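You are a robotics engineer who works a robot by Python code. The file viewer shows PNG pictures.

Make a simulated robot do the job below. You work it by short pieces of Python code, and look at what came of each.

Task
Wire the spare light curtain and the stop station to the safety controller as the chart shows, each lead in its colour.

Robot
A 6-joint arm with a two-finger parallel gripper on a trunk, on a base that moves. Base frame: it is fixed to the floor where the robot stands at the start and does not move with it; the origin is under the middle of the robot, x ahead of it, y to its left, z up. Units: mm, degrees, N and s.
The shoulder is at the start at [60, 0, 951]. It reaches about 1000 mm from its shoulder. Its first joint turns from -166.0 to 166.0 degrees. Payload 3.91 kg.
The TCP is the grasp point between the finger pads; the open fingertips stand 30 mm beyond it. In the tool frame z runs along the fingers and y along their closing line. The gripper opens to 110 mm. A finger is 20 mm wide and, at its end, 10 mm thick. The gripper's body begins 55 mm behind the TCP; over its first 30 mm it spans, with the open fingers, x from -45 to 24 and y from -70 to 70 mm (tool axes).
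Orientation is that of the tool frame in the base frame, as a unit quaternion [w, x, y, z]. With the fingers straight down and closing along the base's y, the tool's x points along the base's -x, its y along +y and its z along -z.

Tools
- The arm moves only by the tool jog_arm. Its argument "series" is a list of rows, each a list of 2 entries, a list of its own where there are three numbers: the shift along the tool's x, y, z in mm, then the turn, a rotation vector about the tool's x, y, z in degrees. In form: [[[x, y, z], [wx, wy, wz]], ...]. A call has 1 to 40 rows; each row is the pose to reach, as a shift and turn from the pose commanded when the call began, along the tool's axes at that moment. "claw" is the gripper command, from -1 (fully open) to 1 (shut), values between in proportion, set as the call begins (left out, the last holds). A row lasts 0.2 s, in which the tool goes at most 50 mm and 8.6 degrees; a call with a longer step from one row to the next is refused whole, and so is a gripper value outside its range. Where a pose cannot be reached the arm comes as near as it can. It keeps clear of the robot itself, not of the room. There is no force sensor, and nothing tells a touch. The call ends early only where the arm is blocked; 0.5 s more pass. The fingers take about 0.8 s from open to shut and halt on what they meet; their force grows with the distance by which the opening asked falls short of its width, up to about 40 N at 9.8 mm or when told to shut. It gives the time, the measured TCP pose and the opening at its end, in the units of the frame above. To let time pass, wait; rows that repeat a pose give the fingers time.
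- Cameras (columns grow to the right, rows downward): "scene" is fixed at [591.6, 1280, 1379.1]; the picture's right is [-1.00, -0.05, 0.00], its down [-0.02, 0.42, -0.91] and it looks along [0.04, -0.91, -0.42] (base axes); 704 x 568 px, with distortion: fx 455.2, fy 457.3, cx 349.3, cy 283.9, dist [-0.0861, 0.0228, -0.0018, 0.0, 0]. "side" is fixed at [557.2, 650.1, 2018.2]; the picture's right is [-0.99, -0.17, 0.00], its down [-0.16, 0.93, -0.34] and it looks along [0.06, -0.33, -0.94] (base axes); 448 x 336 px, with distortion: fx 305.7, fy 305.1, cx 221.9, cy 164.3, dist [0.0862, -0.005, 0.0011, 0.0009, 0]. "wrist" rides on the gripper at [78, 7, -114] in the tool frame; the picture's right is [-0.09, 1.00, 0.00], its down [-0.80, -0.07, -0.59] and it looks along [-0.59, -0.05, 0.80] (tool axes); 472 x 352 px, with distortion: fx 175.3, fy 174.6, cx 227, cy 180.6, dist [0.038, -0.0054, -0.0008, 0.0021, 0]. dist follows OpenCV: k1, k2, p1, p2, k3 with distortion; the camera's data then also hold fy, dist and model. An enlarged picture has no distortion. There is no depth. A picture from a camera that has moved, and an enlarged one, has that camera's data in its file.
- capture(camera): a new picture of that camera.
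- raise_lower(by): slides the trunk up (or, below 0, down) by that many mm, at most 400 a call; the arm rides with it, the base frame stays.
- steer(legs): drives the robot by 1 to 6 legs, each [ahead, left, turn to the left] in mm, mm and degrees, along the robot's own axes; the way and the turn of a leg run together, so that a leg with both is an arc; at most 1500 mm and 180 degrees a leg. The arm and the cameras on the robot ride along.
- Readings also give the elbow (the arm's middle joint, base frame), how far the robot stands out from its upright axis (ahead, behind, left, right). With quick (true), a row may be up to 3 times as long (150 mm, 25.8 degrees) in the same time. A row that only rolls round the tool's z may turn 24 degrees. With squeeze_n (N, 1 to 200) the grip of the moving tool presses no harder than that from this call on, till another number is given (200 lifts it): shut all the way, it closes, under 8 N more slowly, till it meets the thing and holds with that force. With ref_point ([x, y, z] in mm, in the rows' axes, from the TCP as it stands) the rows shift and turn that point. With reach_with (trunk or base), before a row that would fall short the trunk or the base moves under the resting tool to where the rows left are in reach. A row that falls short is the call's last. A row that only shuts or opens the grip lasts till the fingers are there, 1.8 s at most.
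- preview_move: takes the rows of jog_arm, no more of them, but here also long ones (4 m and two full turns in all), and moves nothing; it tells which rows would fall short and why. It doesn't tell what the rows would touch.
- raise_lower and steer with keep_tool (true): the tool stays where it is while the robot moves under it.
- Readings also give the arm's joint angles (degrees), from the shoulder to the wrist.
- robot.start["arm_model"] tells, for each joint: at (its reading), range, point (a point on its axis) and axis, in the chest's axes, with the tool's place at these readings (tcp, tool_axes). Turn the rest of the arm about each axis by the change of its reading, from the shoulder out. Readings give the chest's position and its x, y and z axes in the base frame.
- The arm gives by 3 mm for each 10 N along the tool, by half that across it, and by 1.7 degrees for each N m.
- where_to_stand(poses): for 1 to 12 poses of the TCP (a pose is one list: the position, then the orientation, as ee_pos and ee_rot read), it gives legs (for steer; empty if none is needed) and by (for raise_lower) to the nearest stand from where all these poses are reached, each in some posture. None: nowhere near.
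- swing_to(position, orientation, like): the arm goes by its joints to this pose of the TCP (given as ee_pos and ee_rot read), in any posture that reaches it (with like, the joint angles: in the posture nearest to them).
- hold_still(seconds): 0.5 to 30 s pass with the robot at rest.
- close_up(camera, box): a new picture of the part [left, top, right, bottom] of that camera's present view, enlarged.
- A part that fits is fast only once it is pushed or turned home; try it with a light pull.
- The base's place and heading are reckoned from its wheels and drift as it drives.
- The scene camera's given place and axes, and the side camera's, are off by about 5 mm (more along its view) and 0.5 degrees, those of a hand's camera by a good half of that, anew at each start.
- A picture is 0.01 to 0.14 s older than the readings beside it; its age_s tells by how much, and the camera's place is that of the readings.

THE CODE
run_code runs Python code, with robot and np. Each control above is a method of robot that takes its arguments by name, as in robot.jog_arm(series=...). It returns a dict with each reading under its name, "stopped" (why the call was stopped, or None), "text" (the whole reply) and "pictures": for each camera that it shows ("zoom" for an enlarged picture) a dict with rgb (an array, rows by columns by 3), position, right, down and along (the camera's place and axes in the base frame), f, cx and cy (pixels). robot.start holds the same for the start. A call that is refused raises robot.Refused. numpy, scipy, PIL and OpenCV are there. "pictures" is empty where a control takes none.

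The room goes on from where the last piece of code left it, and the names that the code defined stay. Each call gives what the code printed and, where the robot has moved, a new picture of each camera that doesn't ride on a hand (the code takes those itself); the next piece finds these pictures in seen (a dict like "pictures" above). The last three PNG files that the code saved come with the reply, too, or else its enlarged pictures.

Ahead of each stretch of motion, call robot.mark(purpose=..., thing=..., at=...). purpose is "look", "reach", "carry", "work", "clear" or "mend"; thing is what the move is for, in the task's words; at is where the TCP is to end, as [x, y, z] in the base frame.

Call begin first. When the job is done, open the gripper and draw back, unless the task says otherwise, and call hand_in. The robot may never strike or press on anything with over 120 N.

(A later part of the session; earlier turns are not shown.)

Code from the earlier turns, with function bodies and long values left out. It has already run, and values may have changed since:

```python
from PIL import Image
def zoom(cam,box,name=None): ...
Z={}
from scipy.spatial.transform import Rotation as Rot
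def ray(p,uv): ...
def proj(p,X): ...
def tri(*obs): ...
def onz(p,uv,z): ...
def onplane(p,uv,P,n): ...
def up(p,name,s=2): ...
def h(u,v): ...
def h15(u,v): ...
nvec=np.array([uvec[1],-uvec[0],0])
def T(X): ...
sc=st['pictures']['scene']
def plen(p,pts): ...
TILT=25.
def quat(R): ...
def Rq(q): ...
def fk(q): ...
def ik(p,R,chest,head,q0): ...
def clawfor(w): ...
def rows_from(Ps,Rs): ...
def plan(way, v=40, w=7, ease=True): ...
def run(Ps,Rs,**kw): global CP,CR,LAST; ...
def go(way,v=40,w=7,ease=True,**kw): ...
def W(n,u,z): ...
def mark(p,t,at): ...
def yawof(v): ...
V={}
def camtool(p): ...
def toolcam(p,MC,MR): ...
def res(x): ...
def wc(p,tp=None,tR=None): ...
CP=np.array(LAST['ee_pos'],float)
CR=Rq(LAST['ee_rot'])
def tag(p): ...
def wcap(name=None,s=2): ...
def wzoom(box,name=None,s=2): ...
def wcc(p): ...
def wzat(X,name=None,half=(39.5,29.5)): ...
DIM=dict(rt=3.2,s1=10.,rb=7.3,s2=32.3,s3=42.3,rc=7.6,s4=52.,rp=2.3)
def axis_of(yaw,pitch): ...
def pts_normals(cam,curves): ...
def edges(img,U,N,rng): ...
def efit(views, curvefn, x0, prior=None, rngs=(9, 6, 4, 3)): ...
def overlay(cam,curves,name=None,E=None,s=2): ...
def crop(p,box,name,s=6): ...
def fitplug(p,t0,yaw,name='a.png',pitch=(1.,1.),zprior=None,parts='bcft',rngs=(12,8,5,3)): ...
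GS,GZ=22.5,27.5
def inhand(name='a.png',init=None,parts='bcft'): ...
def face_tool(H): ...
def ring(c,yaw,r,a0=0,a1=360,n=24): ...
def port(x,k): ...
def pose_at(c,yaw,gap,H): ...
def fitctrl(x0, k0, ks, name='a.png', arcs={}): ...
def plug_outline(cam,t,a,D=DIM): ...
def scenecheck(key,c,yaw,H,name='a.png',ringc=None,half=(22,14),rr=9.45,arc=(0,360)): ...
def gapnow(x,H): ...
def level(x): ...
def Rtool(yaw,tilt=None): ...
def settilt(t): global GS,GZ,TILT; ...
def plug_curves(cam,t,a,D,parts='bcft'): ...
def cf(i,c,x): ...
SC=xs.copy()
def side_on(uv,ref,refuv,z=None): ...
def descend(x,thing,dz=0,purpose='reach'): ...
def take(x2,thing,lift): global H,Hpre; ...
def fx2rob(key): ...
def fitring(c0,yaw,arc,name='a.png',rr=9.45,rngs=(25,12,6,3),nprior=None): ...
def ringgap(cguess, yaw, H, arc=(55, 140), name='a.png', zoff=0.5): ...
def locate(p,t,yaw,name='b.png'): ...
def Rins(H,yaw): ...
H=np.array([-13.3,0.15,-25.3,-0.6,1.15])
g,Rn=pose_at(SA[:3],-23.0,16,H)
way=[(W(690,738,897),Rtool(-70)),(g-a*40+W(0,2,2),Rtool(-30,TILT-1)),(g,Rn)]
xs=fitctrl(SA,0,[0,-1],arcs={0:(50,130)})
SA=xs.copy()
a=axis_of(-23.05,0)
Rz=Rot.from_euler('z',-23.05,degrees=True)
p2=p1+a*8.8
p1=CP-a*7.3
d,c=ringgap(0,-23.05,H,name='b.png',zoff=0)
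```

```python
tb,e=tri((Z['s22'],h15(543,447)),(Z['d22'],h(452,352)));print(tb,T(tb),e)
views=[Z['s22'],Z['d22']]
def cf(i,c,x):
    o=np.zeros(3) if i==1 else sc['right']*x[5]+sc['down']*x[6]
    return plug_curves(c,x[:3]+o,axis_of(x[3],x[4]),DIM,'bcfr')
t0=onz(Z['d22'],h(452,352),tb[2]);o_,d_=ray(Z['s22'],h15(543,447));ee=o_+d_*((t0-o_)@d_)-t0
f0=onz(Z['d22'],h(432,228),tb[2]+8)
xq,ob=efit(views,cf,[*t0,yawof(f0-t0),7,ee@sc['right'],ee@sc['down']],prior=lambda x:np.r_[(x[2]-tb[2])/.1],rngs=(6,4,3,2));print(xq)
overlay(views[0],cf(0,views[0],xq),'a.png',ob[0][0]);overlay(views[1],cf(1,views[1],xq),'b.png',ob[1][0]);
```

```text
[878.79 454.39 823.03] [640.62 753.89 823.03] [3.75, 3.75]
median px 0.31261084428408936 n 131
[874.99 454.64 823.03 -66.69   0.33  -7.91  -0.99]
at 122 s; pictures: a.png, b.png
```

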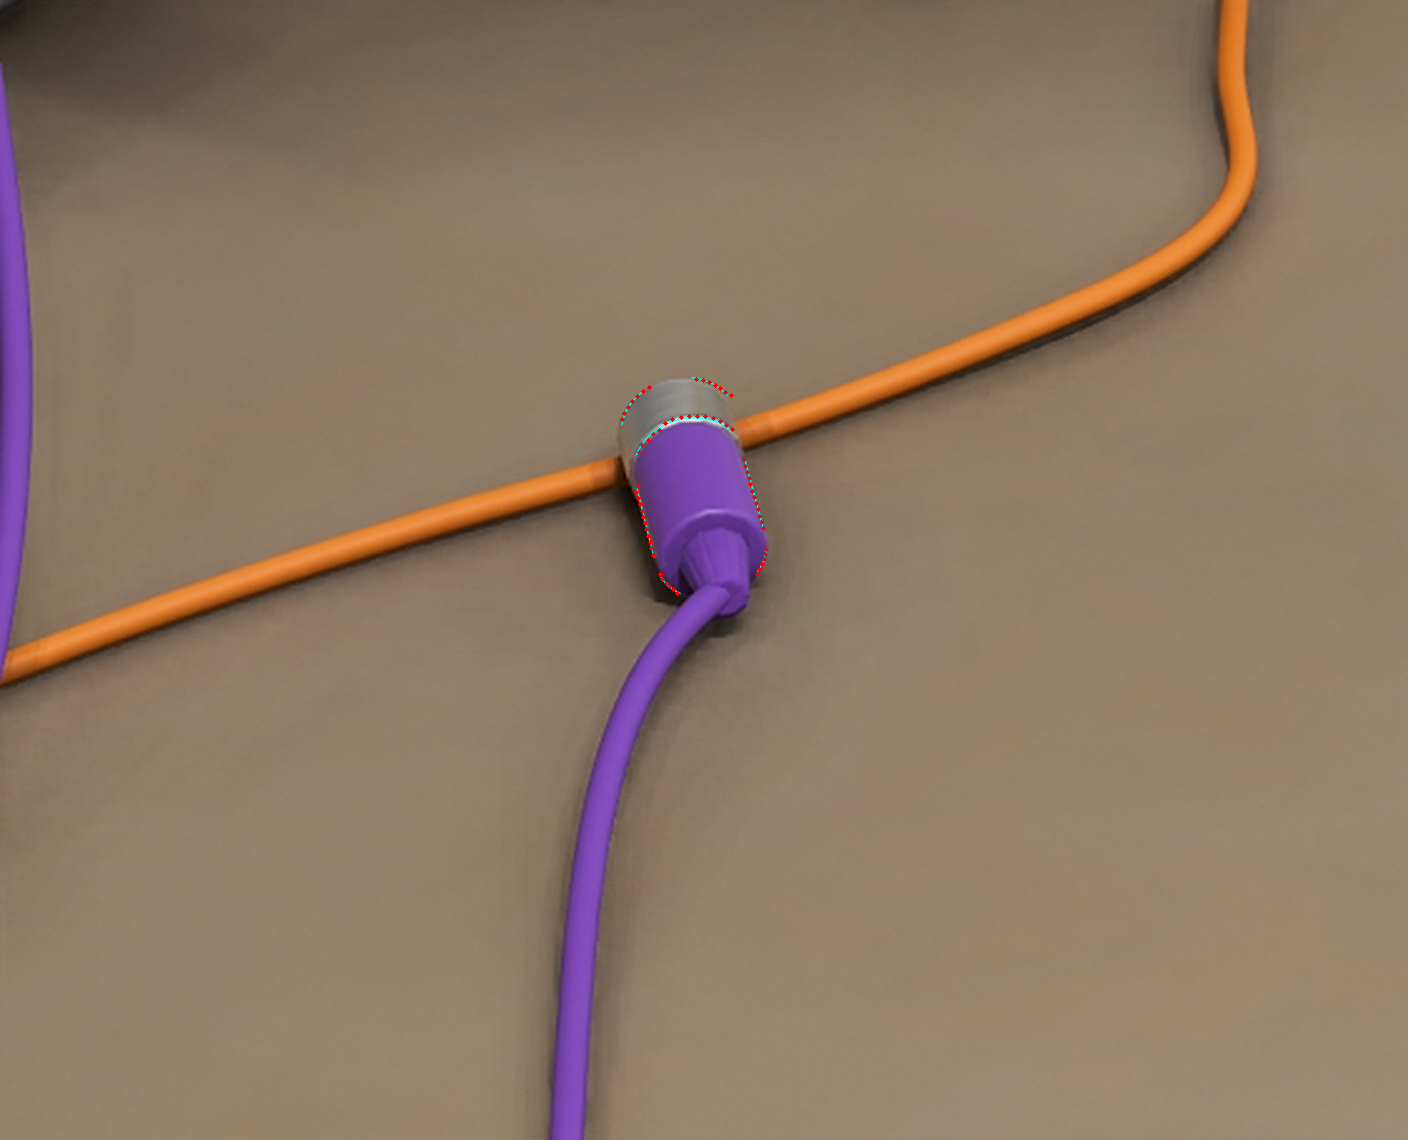

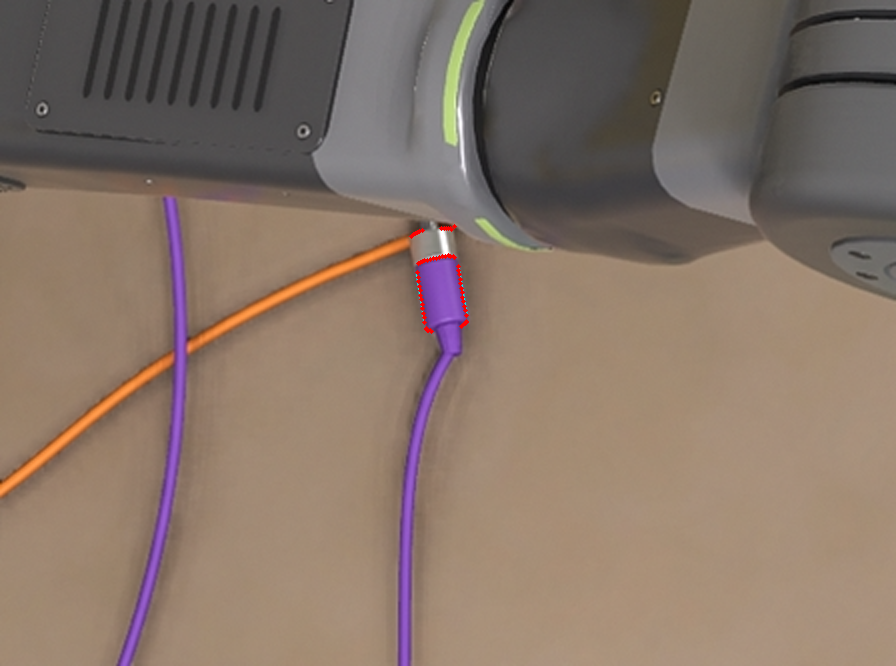

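```python
mark('clear','purple lead in port A',CP+a*2)
r=run([CP+a*2],[CR],claw=clawfor(28))
settilt(21)
yaw=-67.6;tb=np.array([883.3,454.4,828.3]);R1=Rtool(yaw);g=tb+axis_of(yaw,1)*GS-R1[:,2]*GZ+[0,0,26]
mark('reach','purple lead',g)
way=[(CP+[0,0,28]-a*14,CR),(W(725,730,935),Rtool(-43,20)),(g+W(8,-2,26),Rtool(yaw+4)),(g,R1)]
r=go(way,v=30,w=7.5)
V['p2a']=wzat(tb+axis_of(yaw,0)*20,None)
x=locate(V['p2a'],tb,yaw)
wcap('a.png');
```

```text
t 123.1 rows 1 stopped None T [811.01 715.6  892.7 ] err(n,u,z) [-1.66  1.98 -1.52] rot err [ 0.21  0.02 -0.34] grip 28.3 q [-21.3, 48.3, 0.0, 65.8, -8.0, 50.4, 24.8] base [315.3, 486.2, -23.0] [315.3, 484.6, 951.9]
GZ 26.340625394894953
t 125.5 rows 10 stopped None T [652.17 746.32 878.4 ] err(n,u,z) [-0.96 -0.87 -0.86] rot err [ 0.17 -0.22 -0.28] grip 28.3 q [-35.8, 38.5, 0.0, 92.2, -28.0, 49.1, 98.4] base [315.4, 486.1, -23.0] [314.1, 485.7, 950.8]
median px 0.024049767851760818 n 41
median px 0.23747152632702995 n 67
median px 0.08290968721210425 n 80
[883.54 455.98 828.62 -66.81   0.75] [644.41 757.16 828.62]
at 126 s; pictures: scene, side, b.png, a.png
```

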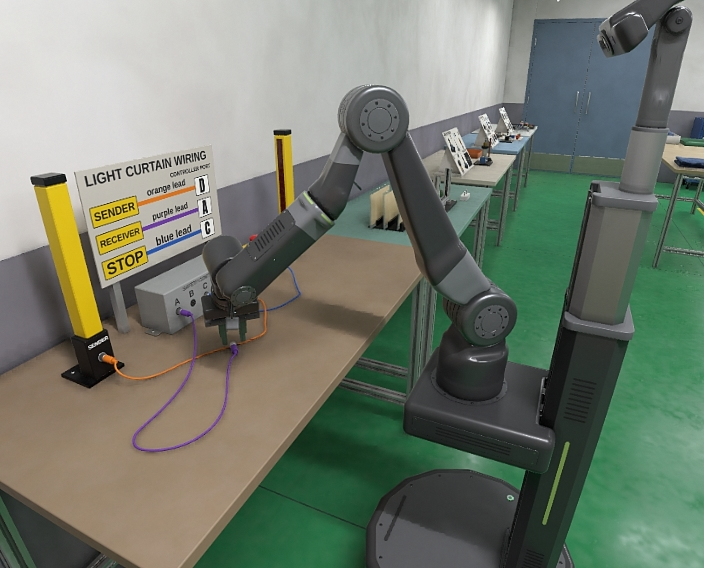

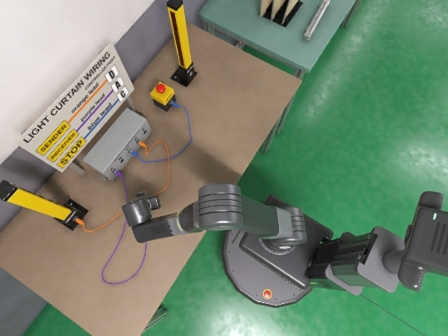

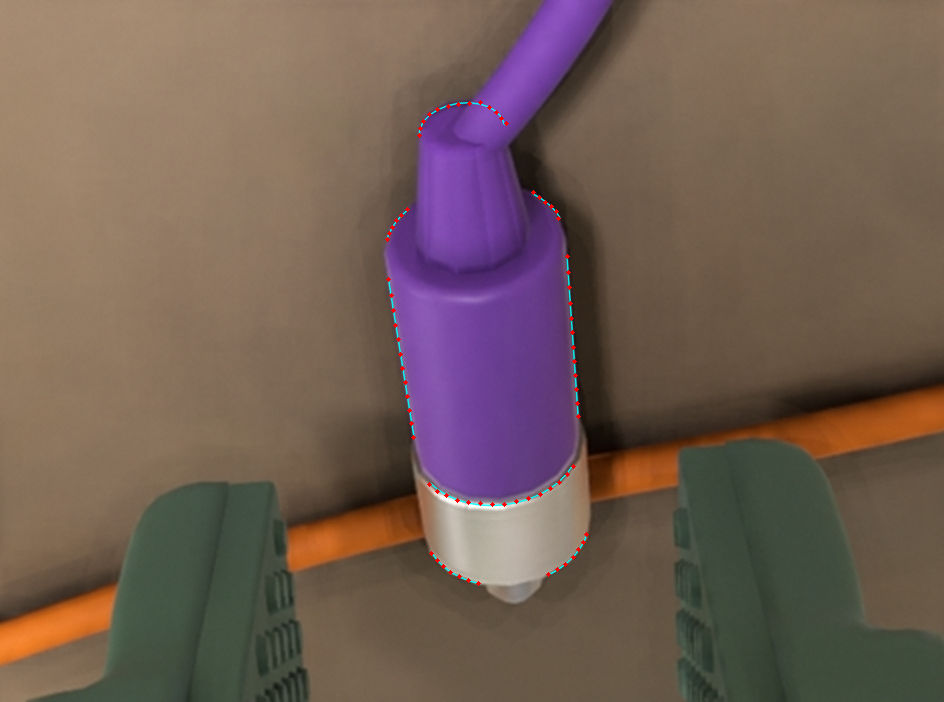

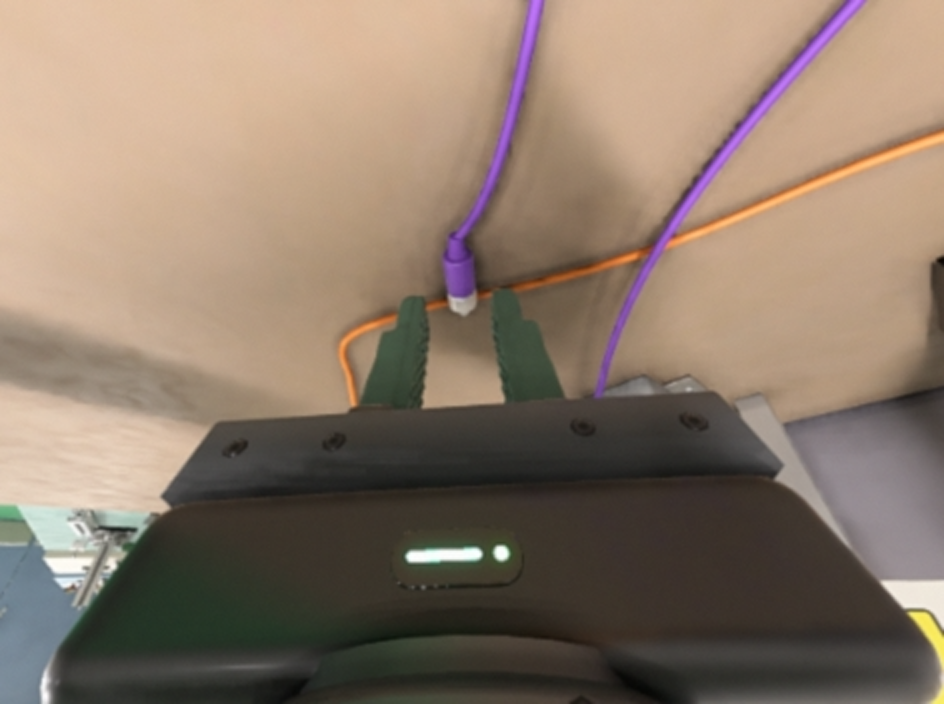

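```python
x2=descend(x,'purple lead',-0.6)
take(x2,'purple lead to the receiver',W(0,-6,30))
```

```text
t 127.0 rows 5 stopped None T [650.98 746.58 851.4 ] err(n,u,z) [-1.89 -2.27 -1.49] rot err [ 0.23 -0.17 -0.19] grip 28.3 q [-35.8, 40.9, 0.0, 93.5, -29.6, 45.7, 100.3] base [315.4, 486.1, -23.0] [314.2, 485.7, 950.8]
median px 0.2266813960922603 n 67
median px 0.1590757639857099 n 80
[883.55 456.47 828.27 -66.58   0.46] grasp point in tool [ 0.36  0.29 26.05] level [-12.3    0.2  -24.62   0.23   0.46]
t 127.7 rows 1 stopped None T [650.73 746.92 851.5 ] err(n,u,z) [-2.13 -1.93 -1.39] rot err [-0.16 -0.16 -0.02] grip 12.3 q [-35.9, 40.8, 0.0, 93.9, -30.1, 45.2, 100.9] base [315.4, 486.1, -23.0] [314.2, 485.7, 950.8]
t 128.8 rows 4 stopped None T [652.06 744.22 881.1 ] err(n,u,z) [-0.81  1.37 -1.79] rot err [-0.16 -0.16 -0.02] grip 12.3 q [-35.5, 37.8, 0.0, 92.7, -28.2, 48.6, 97.8] base [315.4, 486.1, -23.0] [314.0, 485.6, 950.8]
median px 0.29422721562260407 n 79
in hand (level tool frame): tail [-11.     0.16 -26.01] yaw,pitch [-0.65  1.48] collar face [ 30.89  -0.32 -24.92]
at 129 s; pictures: scene, side, a.png, b.png
```

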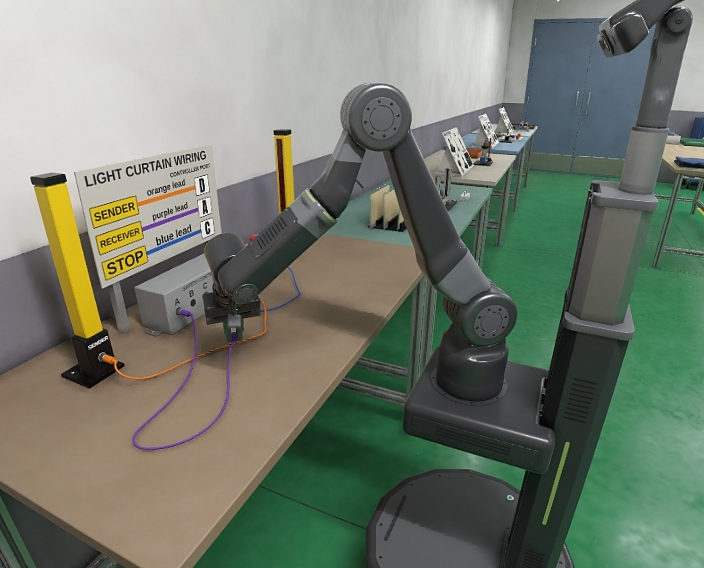

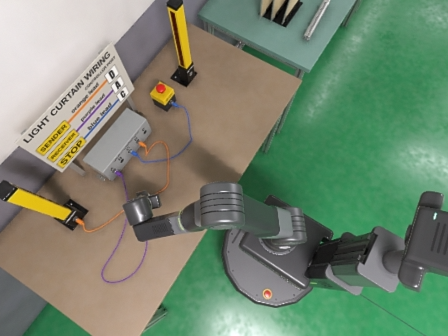

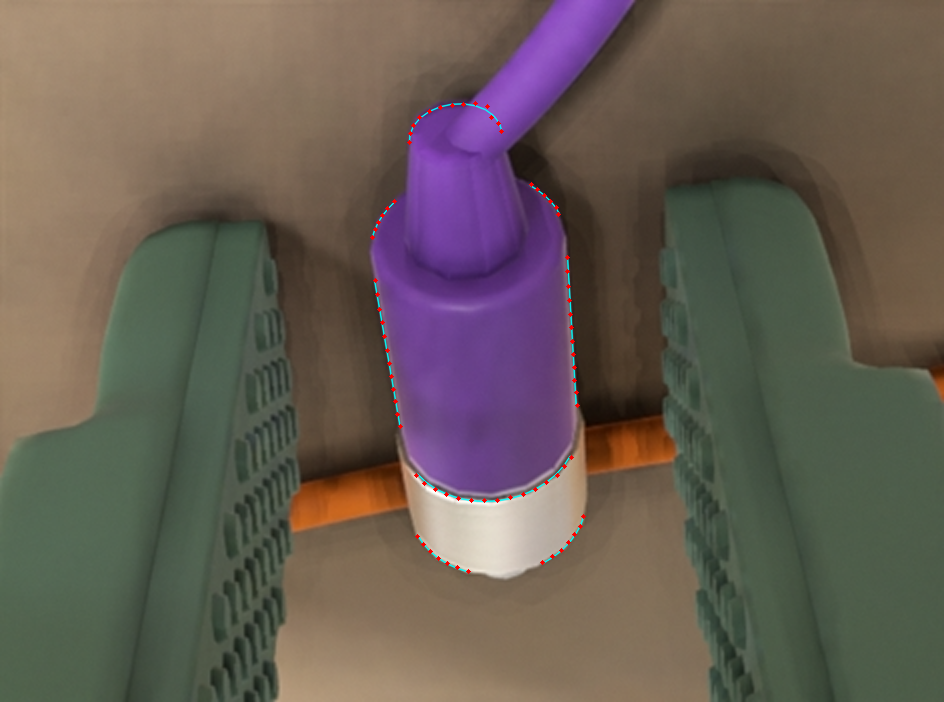

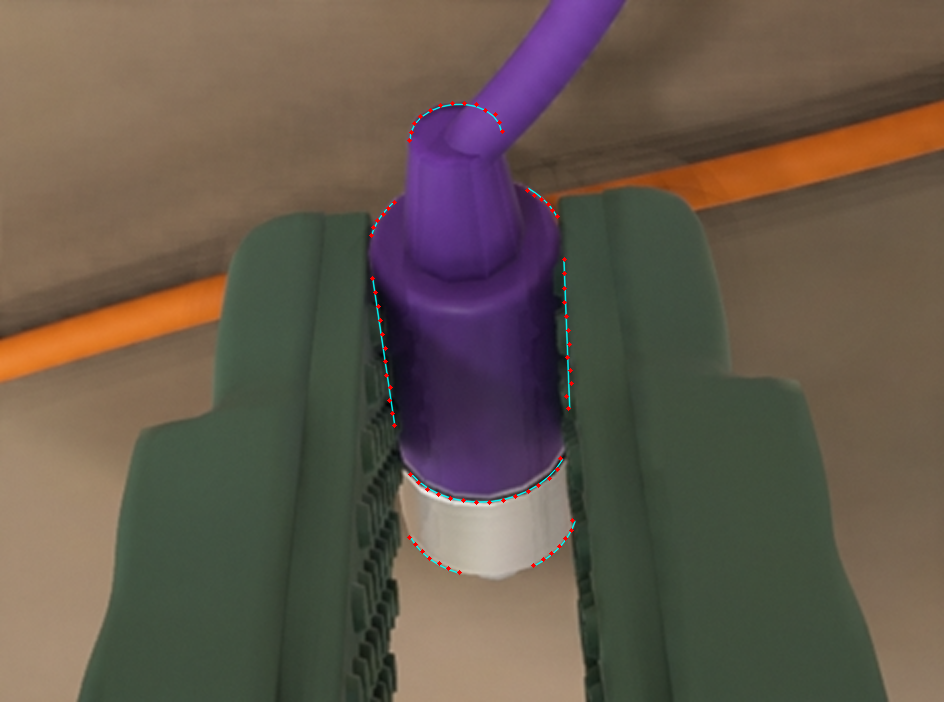

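```python
H=np.array([-12.2,0.15,-24.65,-0.6,0.7])
cs=fx2rob('recv');cs[2]=870.0;cs-=nvec*1.5;print(T(cs))
a=axis_of(-22.9,0);Rz=Rot.from_euler('z',-22.9,degrees=True)
g,Rn=pose_at(cs,-22.9,31,H);print(T(g))
mark('carry','purple lead to the receiver',g)
way=[(W(645,670,935),Rtool(-64)),(W(645,430,955),Rtool(-50)),(W(700,225,925),Rtool(-30)),(g+W(-22,5,5),Rtool(-24,20.4)),(g,Rn)]
r=go(way,v=34,w=7.5)
wcap('b.png')
xs=fitring(cs,-22.9,(60,300),rr=9.5);print(xs,T(xs[:3]));gapnow(xs,H)
scenecheck('recv',xs[:3],xs[3],H,name='c.png',arc=(-80,80))
```

```text
[835.77 173.11 870.  ]
[775.38 173.87 894.5 ]
t 134.3 rows 22 stopped None T [777.75 177.42 892.7 ] err(n,u,z) [ 2.37  3.54 -1.8 ] rot err [-0.13 -0.11 -0.21] grip 12.3 q [29.4, 55.5, 0.0, 48.7, 11.8, 58.5, -34.9] base [315.4, 486.1, -23.0] [315.2, 483.7, 950.6]
median px 0.4268810327723796 n 40
[ 836.59 -159.18  871.57  -22.9     0.  ] [834.42 170.2  871.57]
socket from collar face (ahead,left,up) [29.68 -2.92  1.57]
median px 0.014711975318768417 n 24
at 134 s; pictures: scene, side, b.png, a.png, c.png
```

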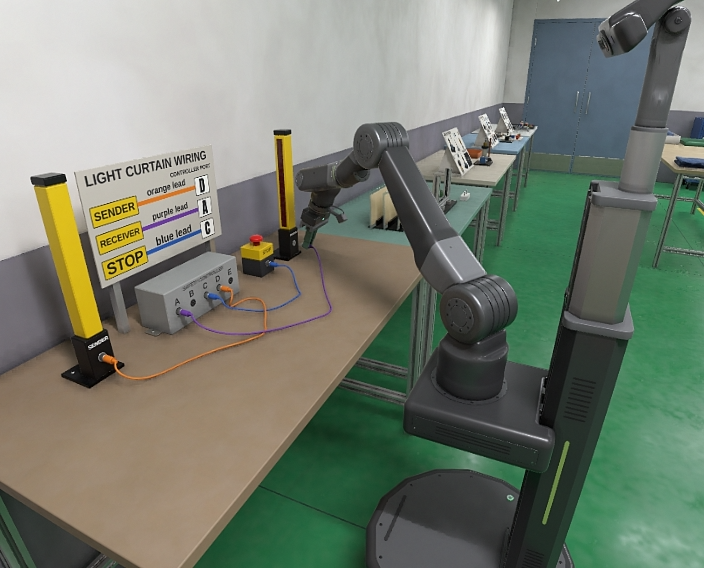

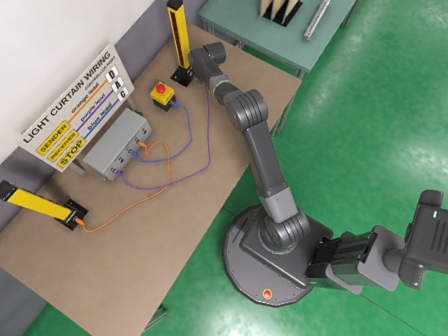

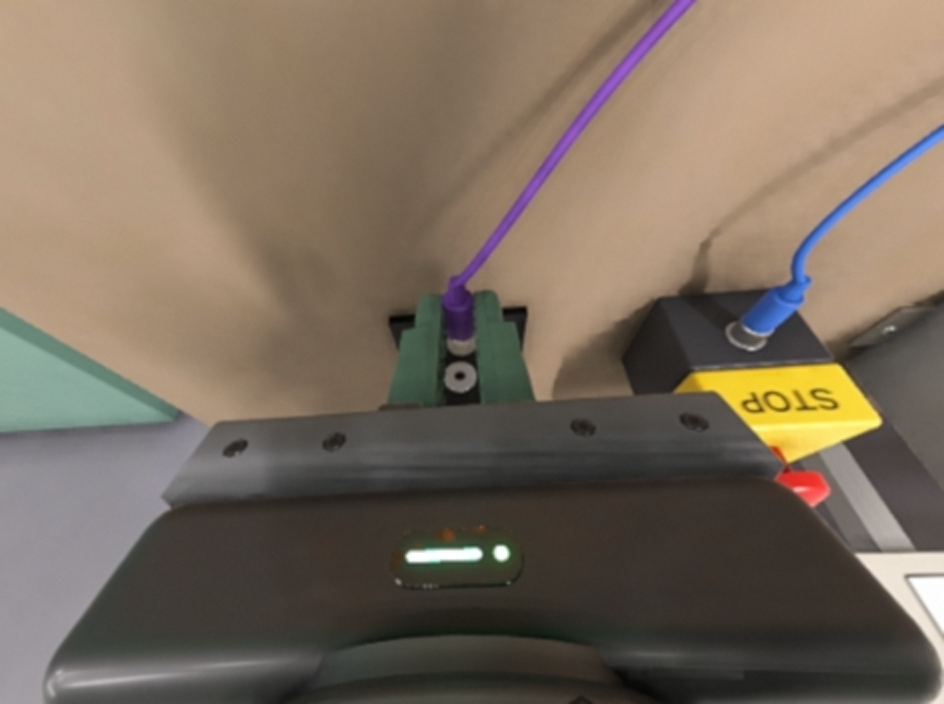

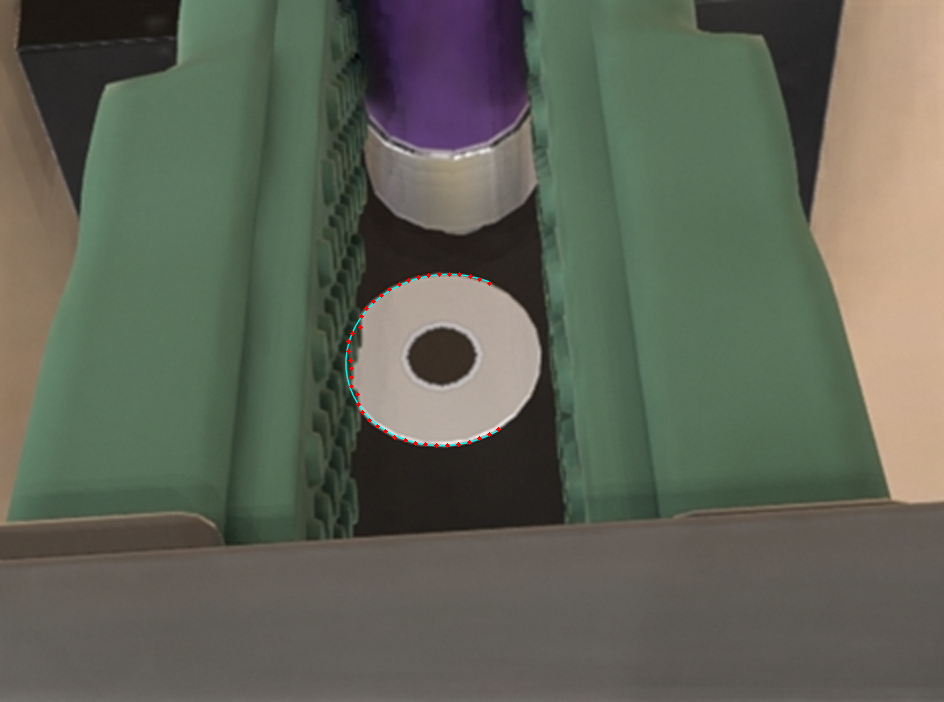

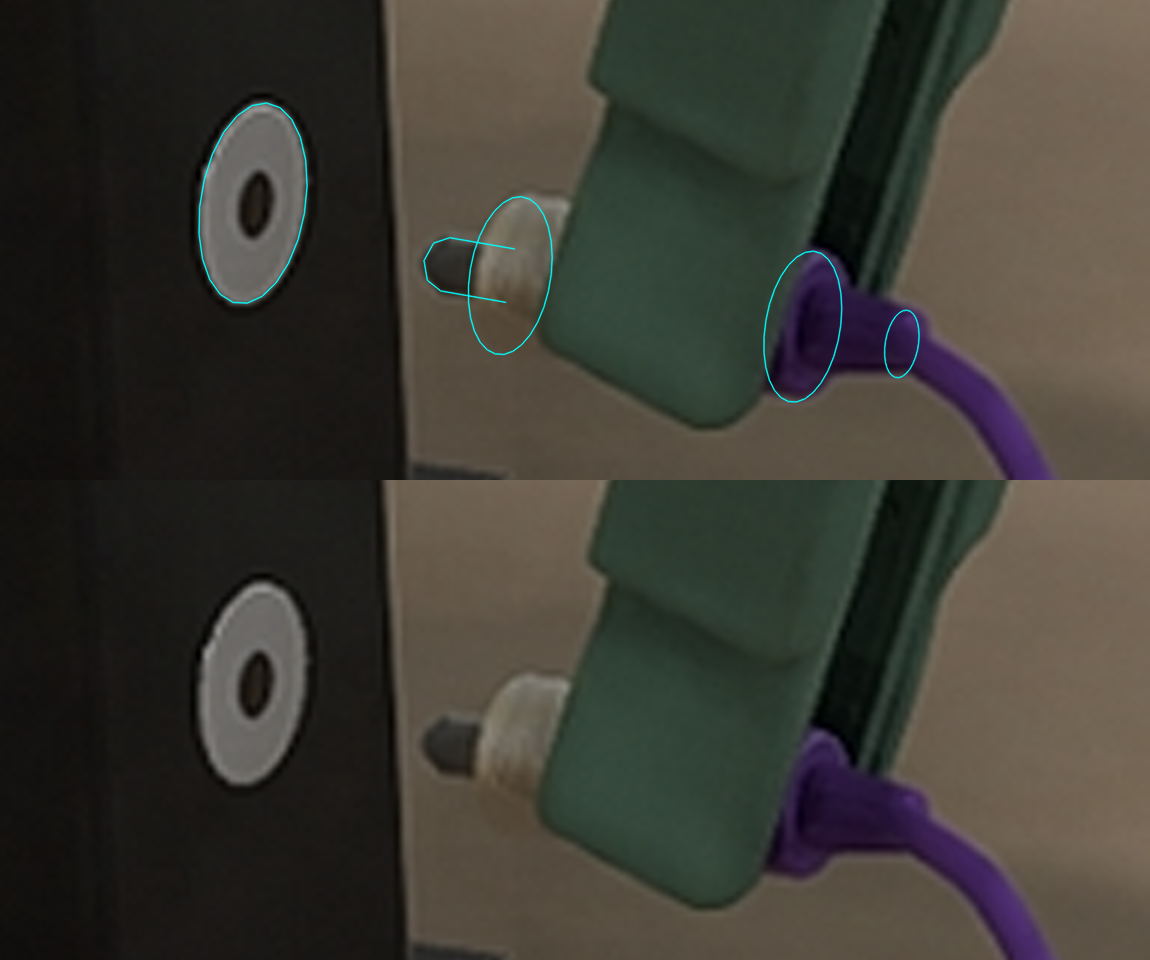

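```python
xs=fitring(xs[:3],-22.9,(-130,130),rr=9.5,rngs=(5,3),name='b.png');d=gapnow(xs,H);SR=xs.copy()
p1=CP+Rz.apply([d[0]-14.5,d[1],d[2]-.2])
mark('carry','purple lead to the receiver',p1)
r=go([(p1,CR)],v=9)
xs2=fitring(SR[:3],-22.9,(55,135),rr=9.5,nprior=(SR[:3],.4),rngs=(14,6,3));print(T(xs2[:3]));gapnow(xs2,H)
scenecheck('recv',xs2[:3],xs2[3],H,name='c.png',arc=(-80,80))
```

```text
median px 0.10546657175711956 n 40
socket from collar face (ahead,left,up) [29.75 -3.2   1.52]
t 135.1 rows 2 stopped None T [790.7  171.92 894.7 ] err(n,u,z) [ 0.12  1.4  -1.12] rot err [-0.1  -0.   -0.21] grip 12.3 q [29.1, 57.3, 0.0, 44.5, 11.4, 60.7, -34.0] base [315.4, 486.1, -23.0] [315.4, 483.5, 950.6]
median px 0.021415827082623053 n 41
[834.5  171.64 870.5 ]
socket from collar face (ahead,left,up) [14.5   1.72 -0.82]
median px 0.035704555227773195 n 24
at 135 s; pictures: scene, side, b.png, a.png, c.png
```

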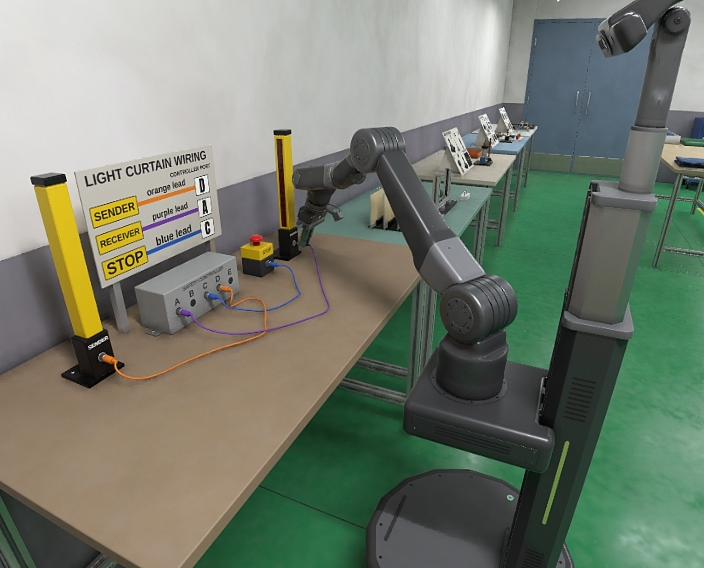

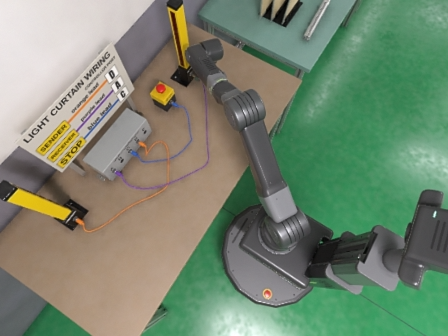

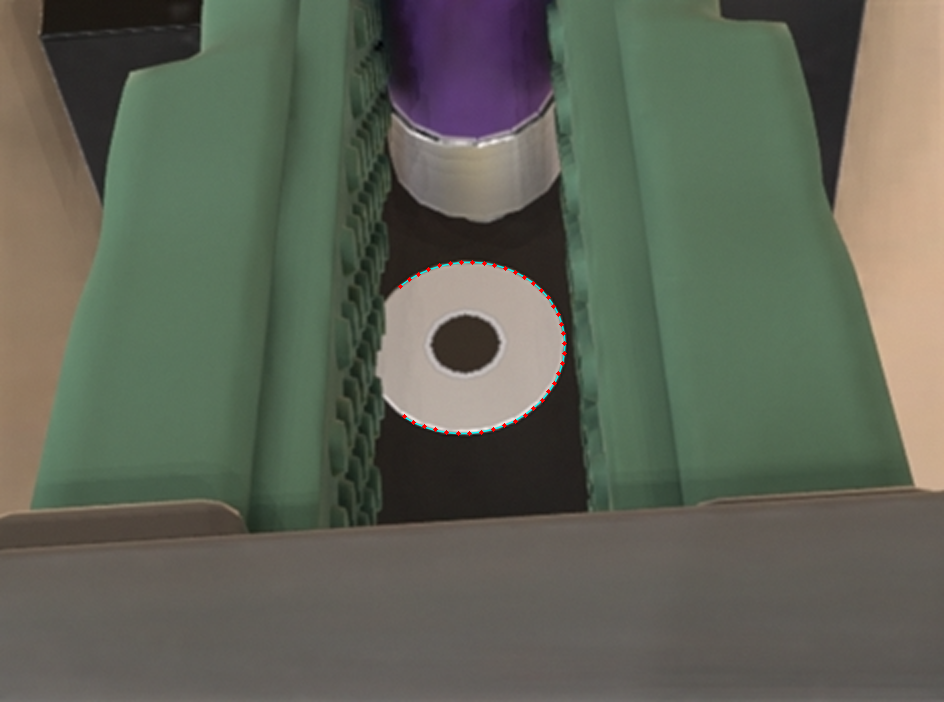

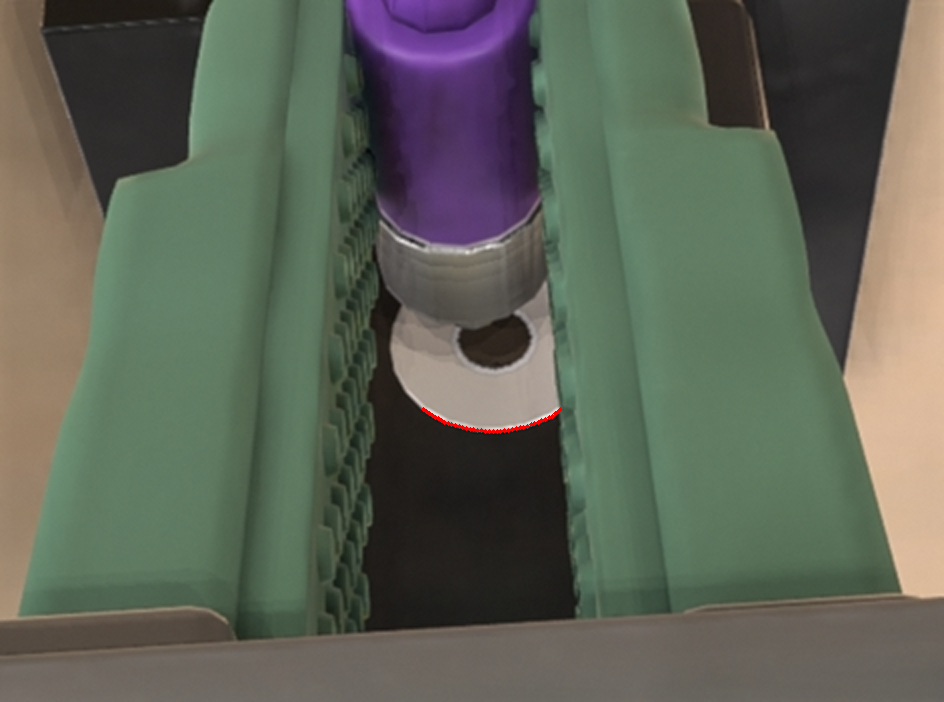

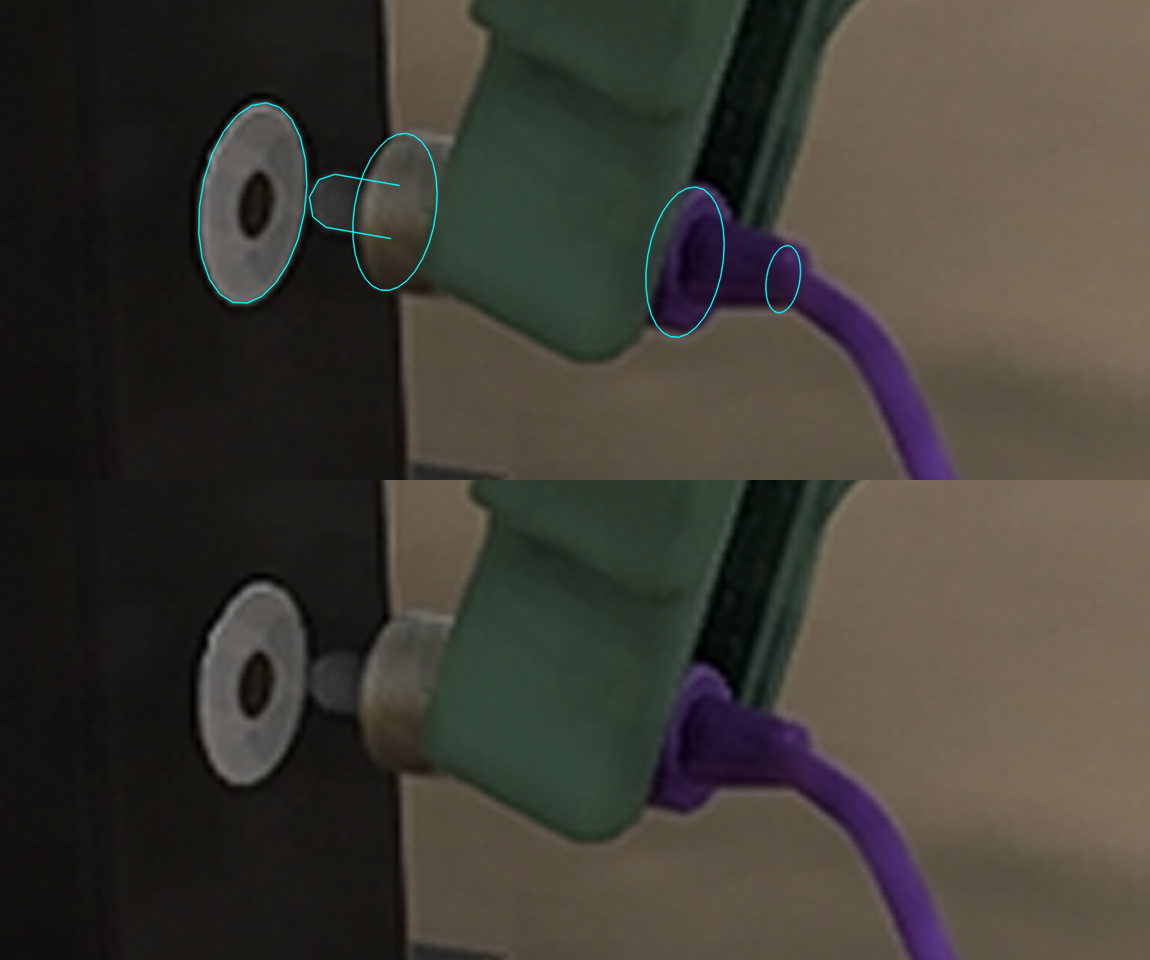

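```python
SR=xs2.copy()
p1=CP+Rz.apply([1.5,1.45,-0.8]);p2=p1+a*8.3
mark('work','purple lead into the receiver',p2+a*9)
r=run([p1,p1+(p2-p1)*.35,p1+(p2-p1)*.72,p2],[CR]*4)
d,c=ringgap(6.5,-22.9,H,zoff=0)
if d[0]<8.3:
    p1=CP+a*(d[0]+3.2)
    r=run([CP+(p1-CP)*k for k in (.4,.75,1)],[CR]*3)
    d,c=ringgap(0.3,-22.9,H,name='b.png',zoff=0);print('lag',(c-SR[:3])@a)
zoom('scene',[250,170,367,264],'c.png');
```

```text
t 136.2 rows 4 stopped None T [799.73 173.9  894.9 ] err(n,u,z) [-0.67  2.03 -0.12] rot err [-0.19  0.24 -0.31] grip 12.3 q [28.6, 58.4, 0.0, 42.6, 11.0, 61.8, -33.2] base [315.4, 486.2, -23.0] [315.0, 483.7, 950.6]
median px 0.03357332542870708 n 31
socket from collar face (ahead,left,up) [7.   0.07 0.  ]
t 137.0 rows 3 stopped None T [806.19 174.49 894.7 ] err(n,u,z) [-4.42  2.73 -0.32] rot err [-0.26  0.5  -0.32] grip 12.3 q [28.2, 59.6, 0.0, 40.4, 10.8, 63.0, -32.7] base [315.3, 486.2, -23.0] [314.1, 484.5, 952.3]
median px 0.23751075171231828 n 31
socket from collar face (ahead,left,up) [-0.37  0.12  0.  ]
lag 5.1298812317312885
at 137 s; pictures: scene, side, a.png, b.png, c.png
```

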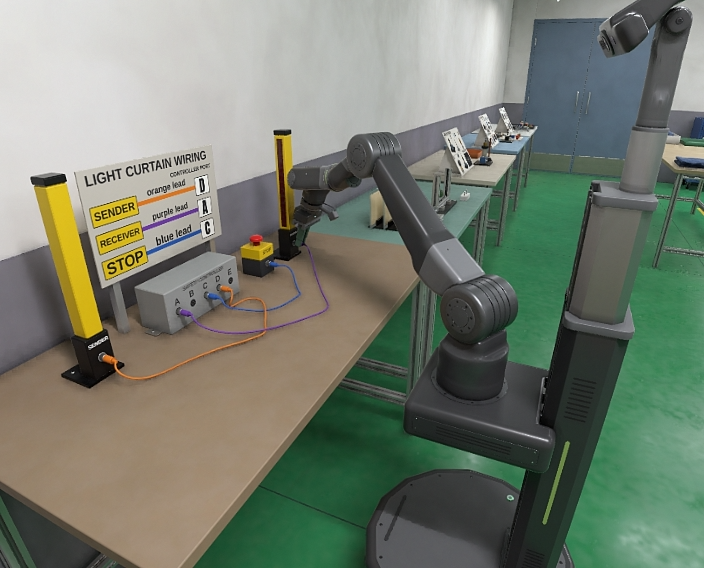

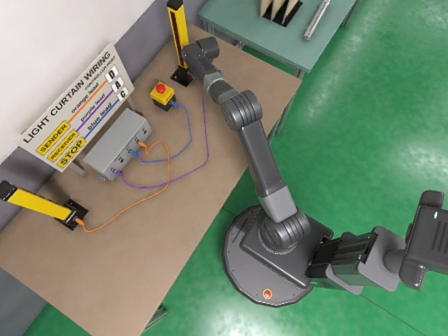

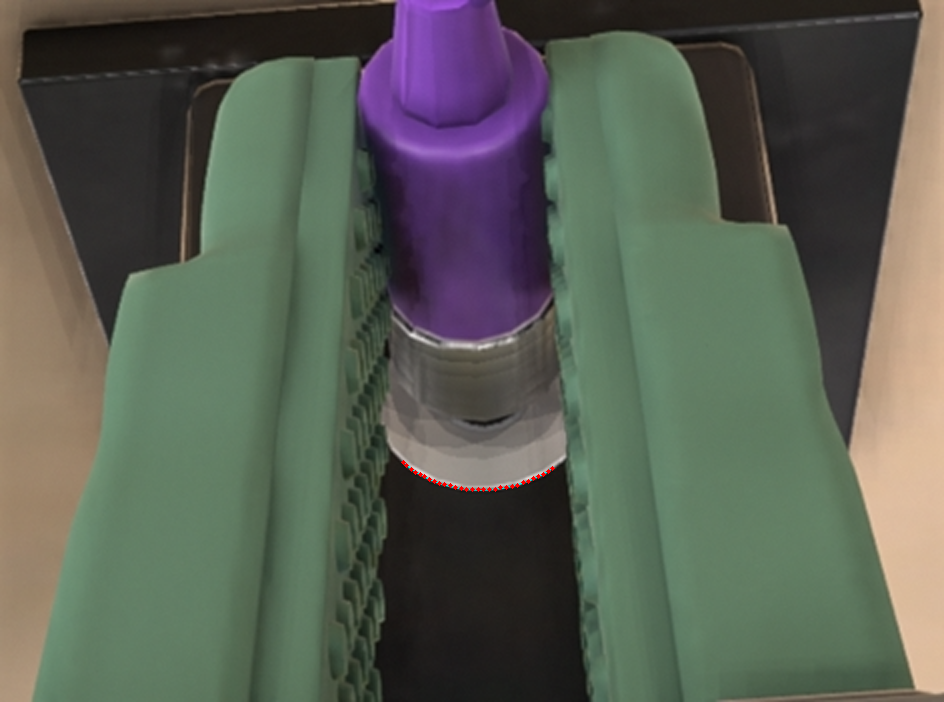

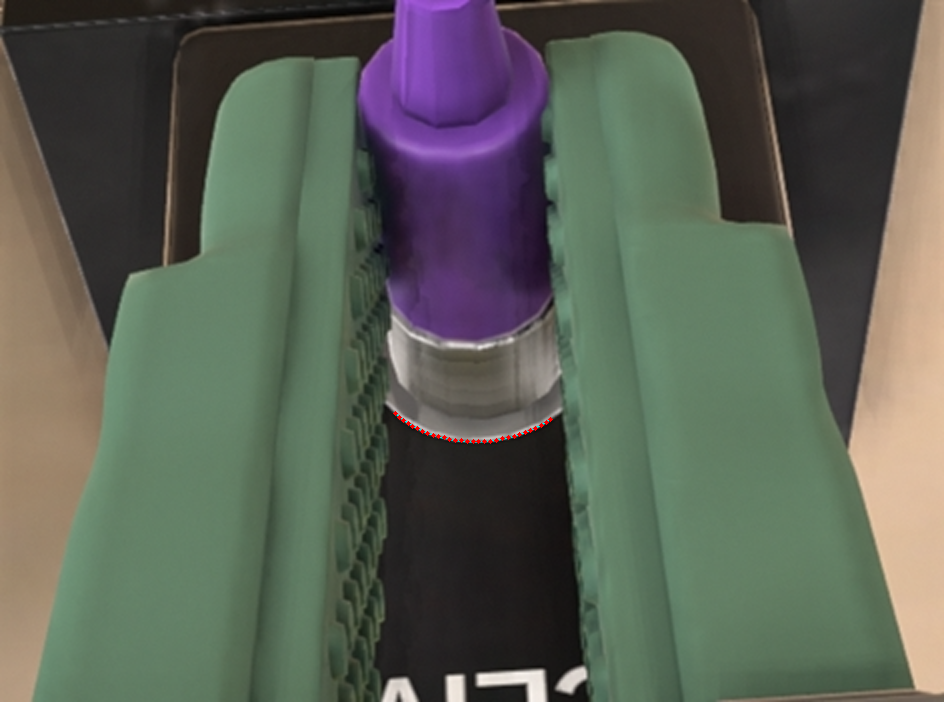

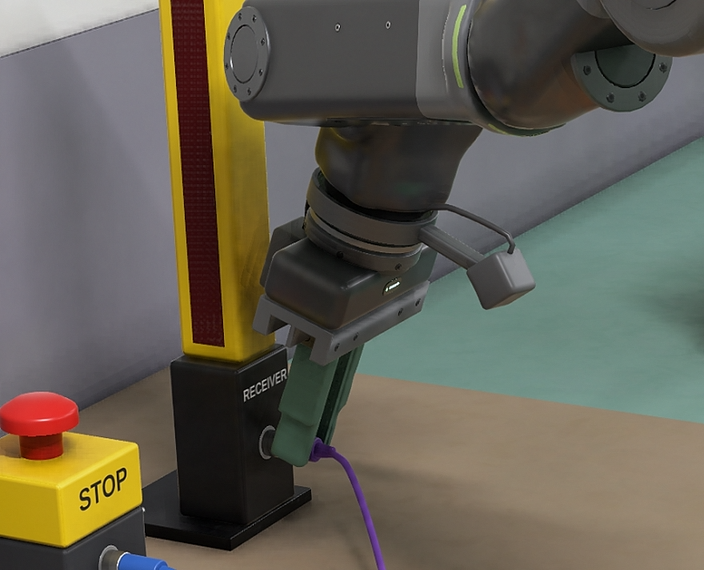

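```python
p1=CP-a*7.3
mark('work','purple lead in the receiver: light pull',p1)
r=run([CP+(p1-CP)*k for k in (.5,.85,1)],[CR]*3)
d,c=ringgap(0,-22.9,H,name=None,zoff=0);print('lag',(c-SR[:3])@a)
if d[0]<0.6:
    g=W(600,260,1060)
    mark('clear','purple lead in the receiver',g)
    r=run([CP+a*2],[CR],claw=clawfor(34))
    r=go([(CP+[0,0,36]-a*16,CR),(W(700,205,1010),Rtool(-30,14)),(g,Rtool(-40,5))],v=36,claw=-1)
    zoom('scene',[160,262,260,340],'a.png');zoom('scene',[230,215,330,295],'b.png');zoom('side',[50,50,250,250],'c.png')
```

```text
t 137.8 rows 3 stopped None T [805.93 174.6  894.3 ] err(n,u,z) [ 2.62  2.76 -0.72] rot err [-0.26 -0.09 -0.3 ] grip 12.3 q [28.4, 58.9, 0.0, 41.6, 11.2, 61.7, -33.1] base [315.6, 486.0, -23.0] [315.7, 483.3, 950.4]
median px 0.013353508109986836 n 31
socket from collar face (ahead,left,up) [-0.19  0.1   0.  ]
lag -1.9851351422226884
t 138.7 rows 1 stopped None T [803.93 173.13 895.8 ] err(n,u,z) [-1.37  1.32  0.78] rot err [-0.24 -0.09 -0.19] grip 34.3 q [28.5, 58.9, 0.0, 41.6, 11.2, 61.8, -33.1] base [315.3, 486.1, -23.0] [315.2, 483.5, 950.4]
t 141.4 rows 11 stopped None T [ 598.87  261.2  1058.8 ] err(n,u,z) [-1.13  1.2  -1.2 ] rot err [ 0.14  0.07 -0.34] grip 110.0 q [27.4, 27.6, 0.0, 69.0, 0.9, 78.5, -11.0] base [315.4, 486.1, -23.0] [313.7, 484.6, 951.7]
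at 141 s; pictures: scene, side, a.png, b.png, c.png
```

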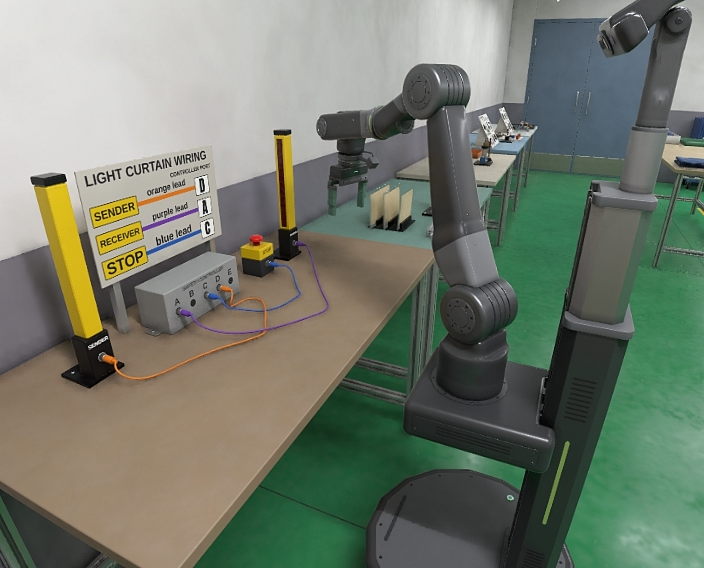

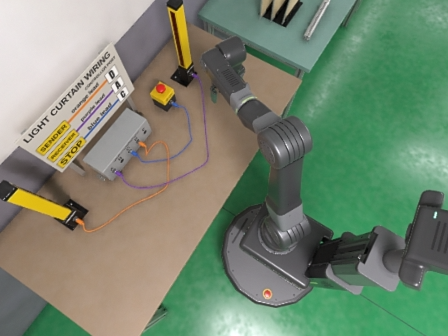

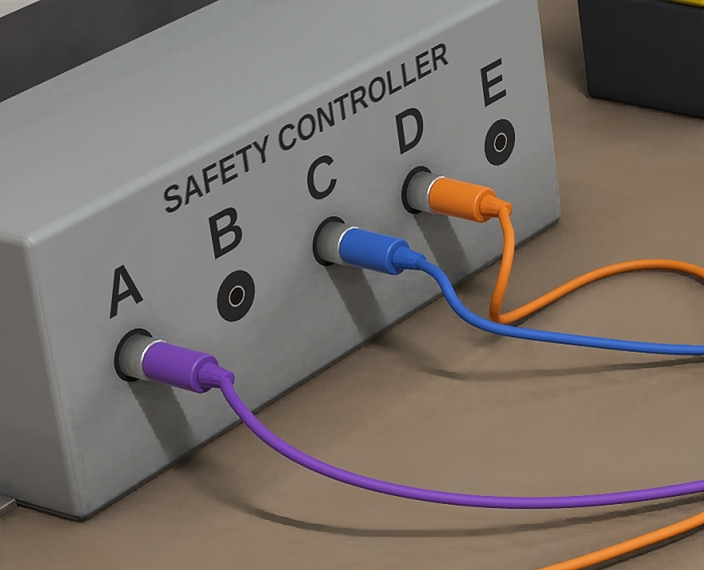

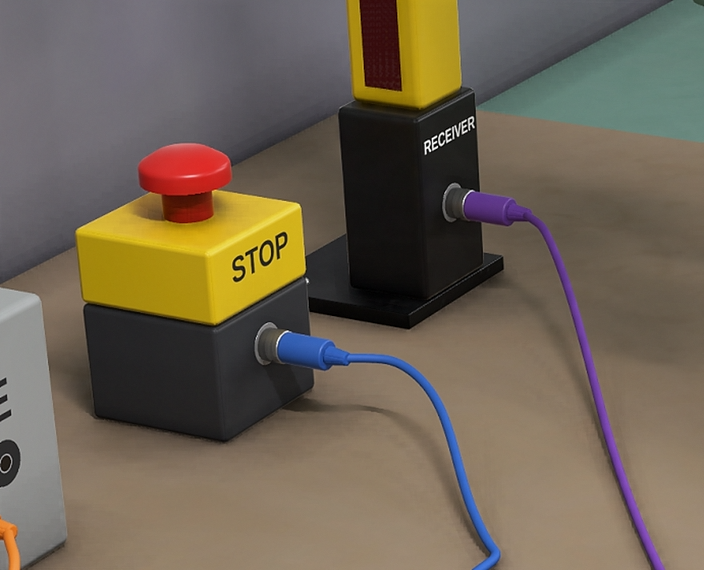

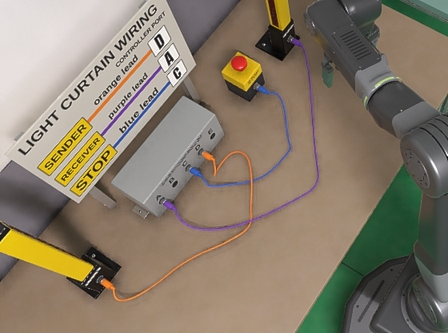

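```python
up(zoom('side',[95,128,169,184]),'a.png')
p1_=zoom('side',[45,195,119,251]);p2_=zoom('side',[140,58,214,114])
Image.fromarray(np.hstack([p1_['rgb'],p2_['rgb']])).resize((1344,500)).save('b.png')
p=zoom('scene',[225,205,325,290]);Image.fromarray(np.hstack([Z['s_stop']['rgb'][150:520,80:600],p['rgb'][150:520,80:600]])).save('c.png')
```

```text
at 141 s; pictures: a.png, b.png, c.png
```

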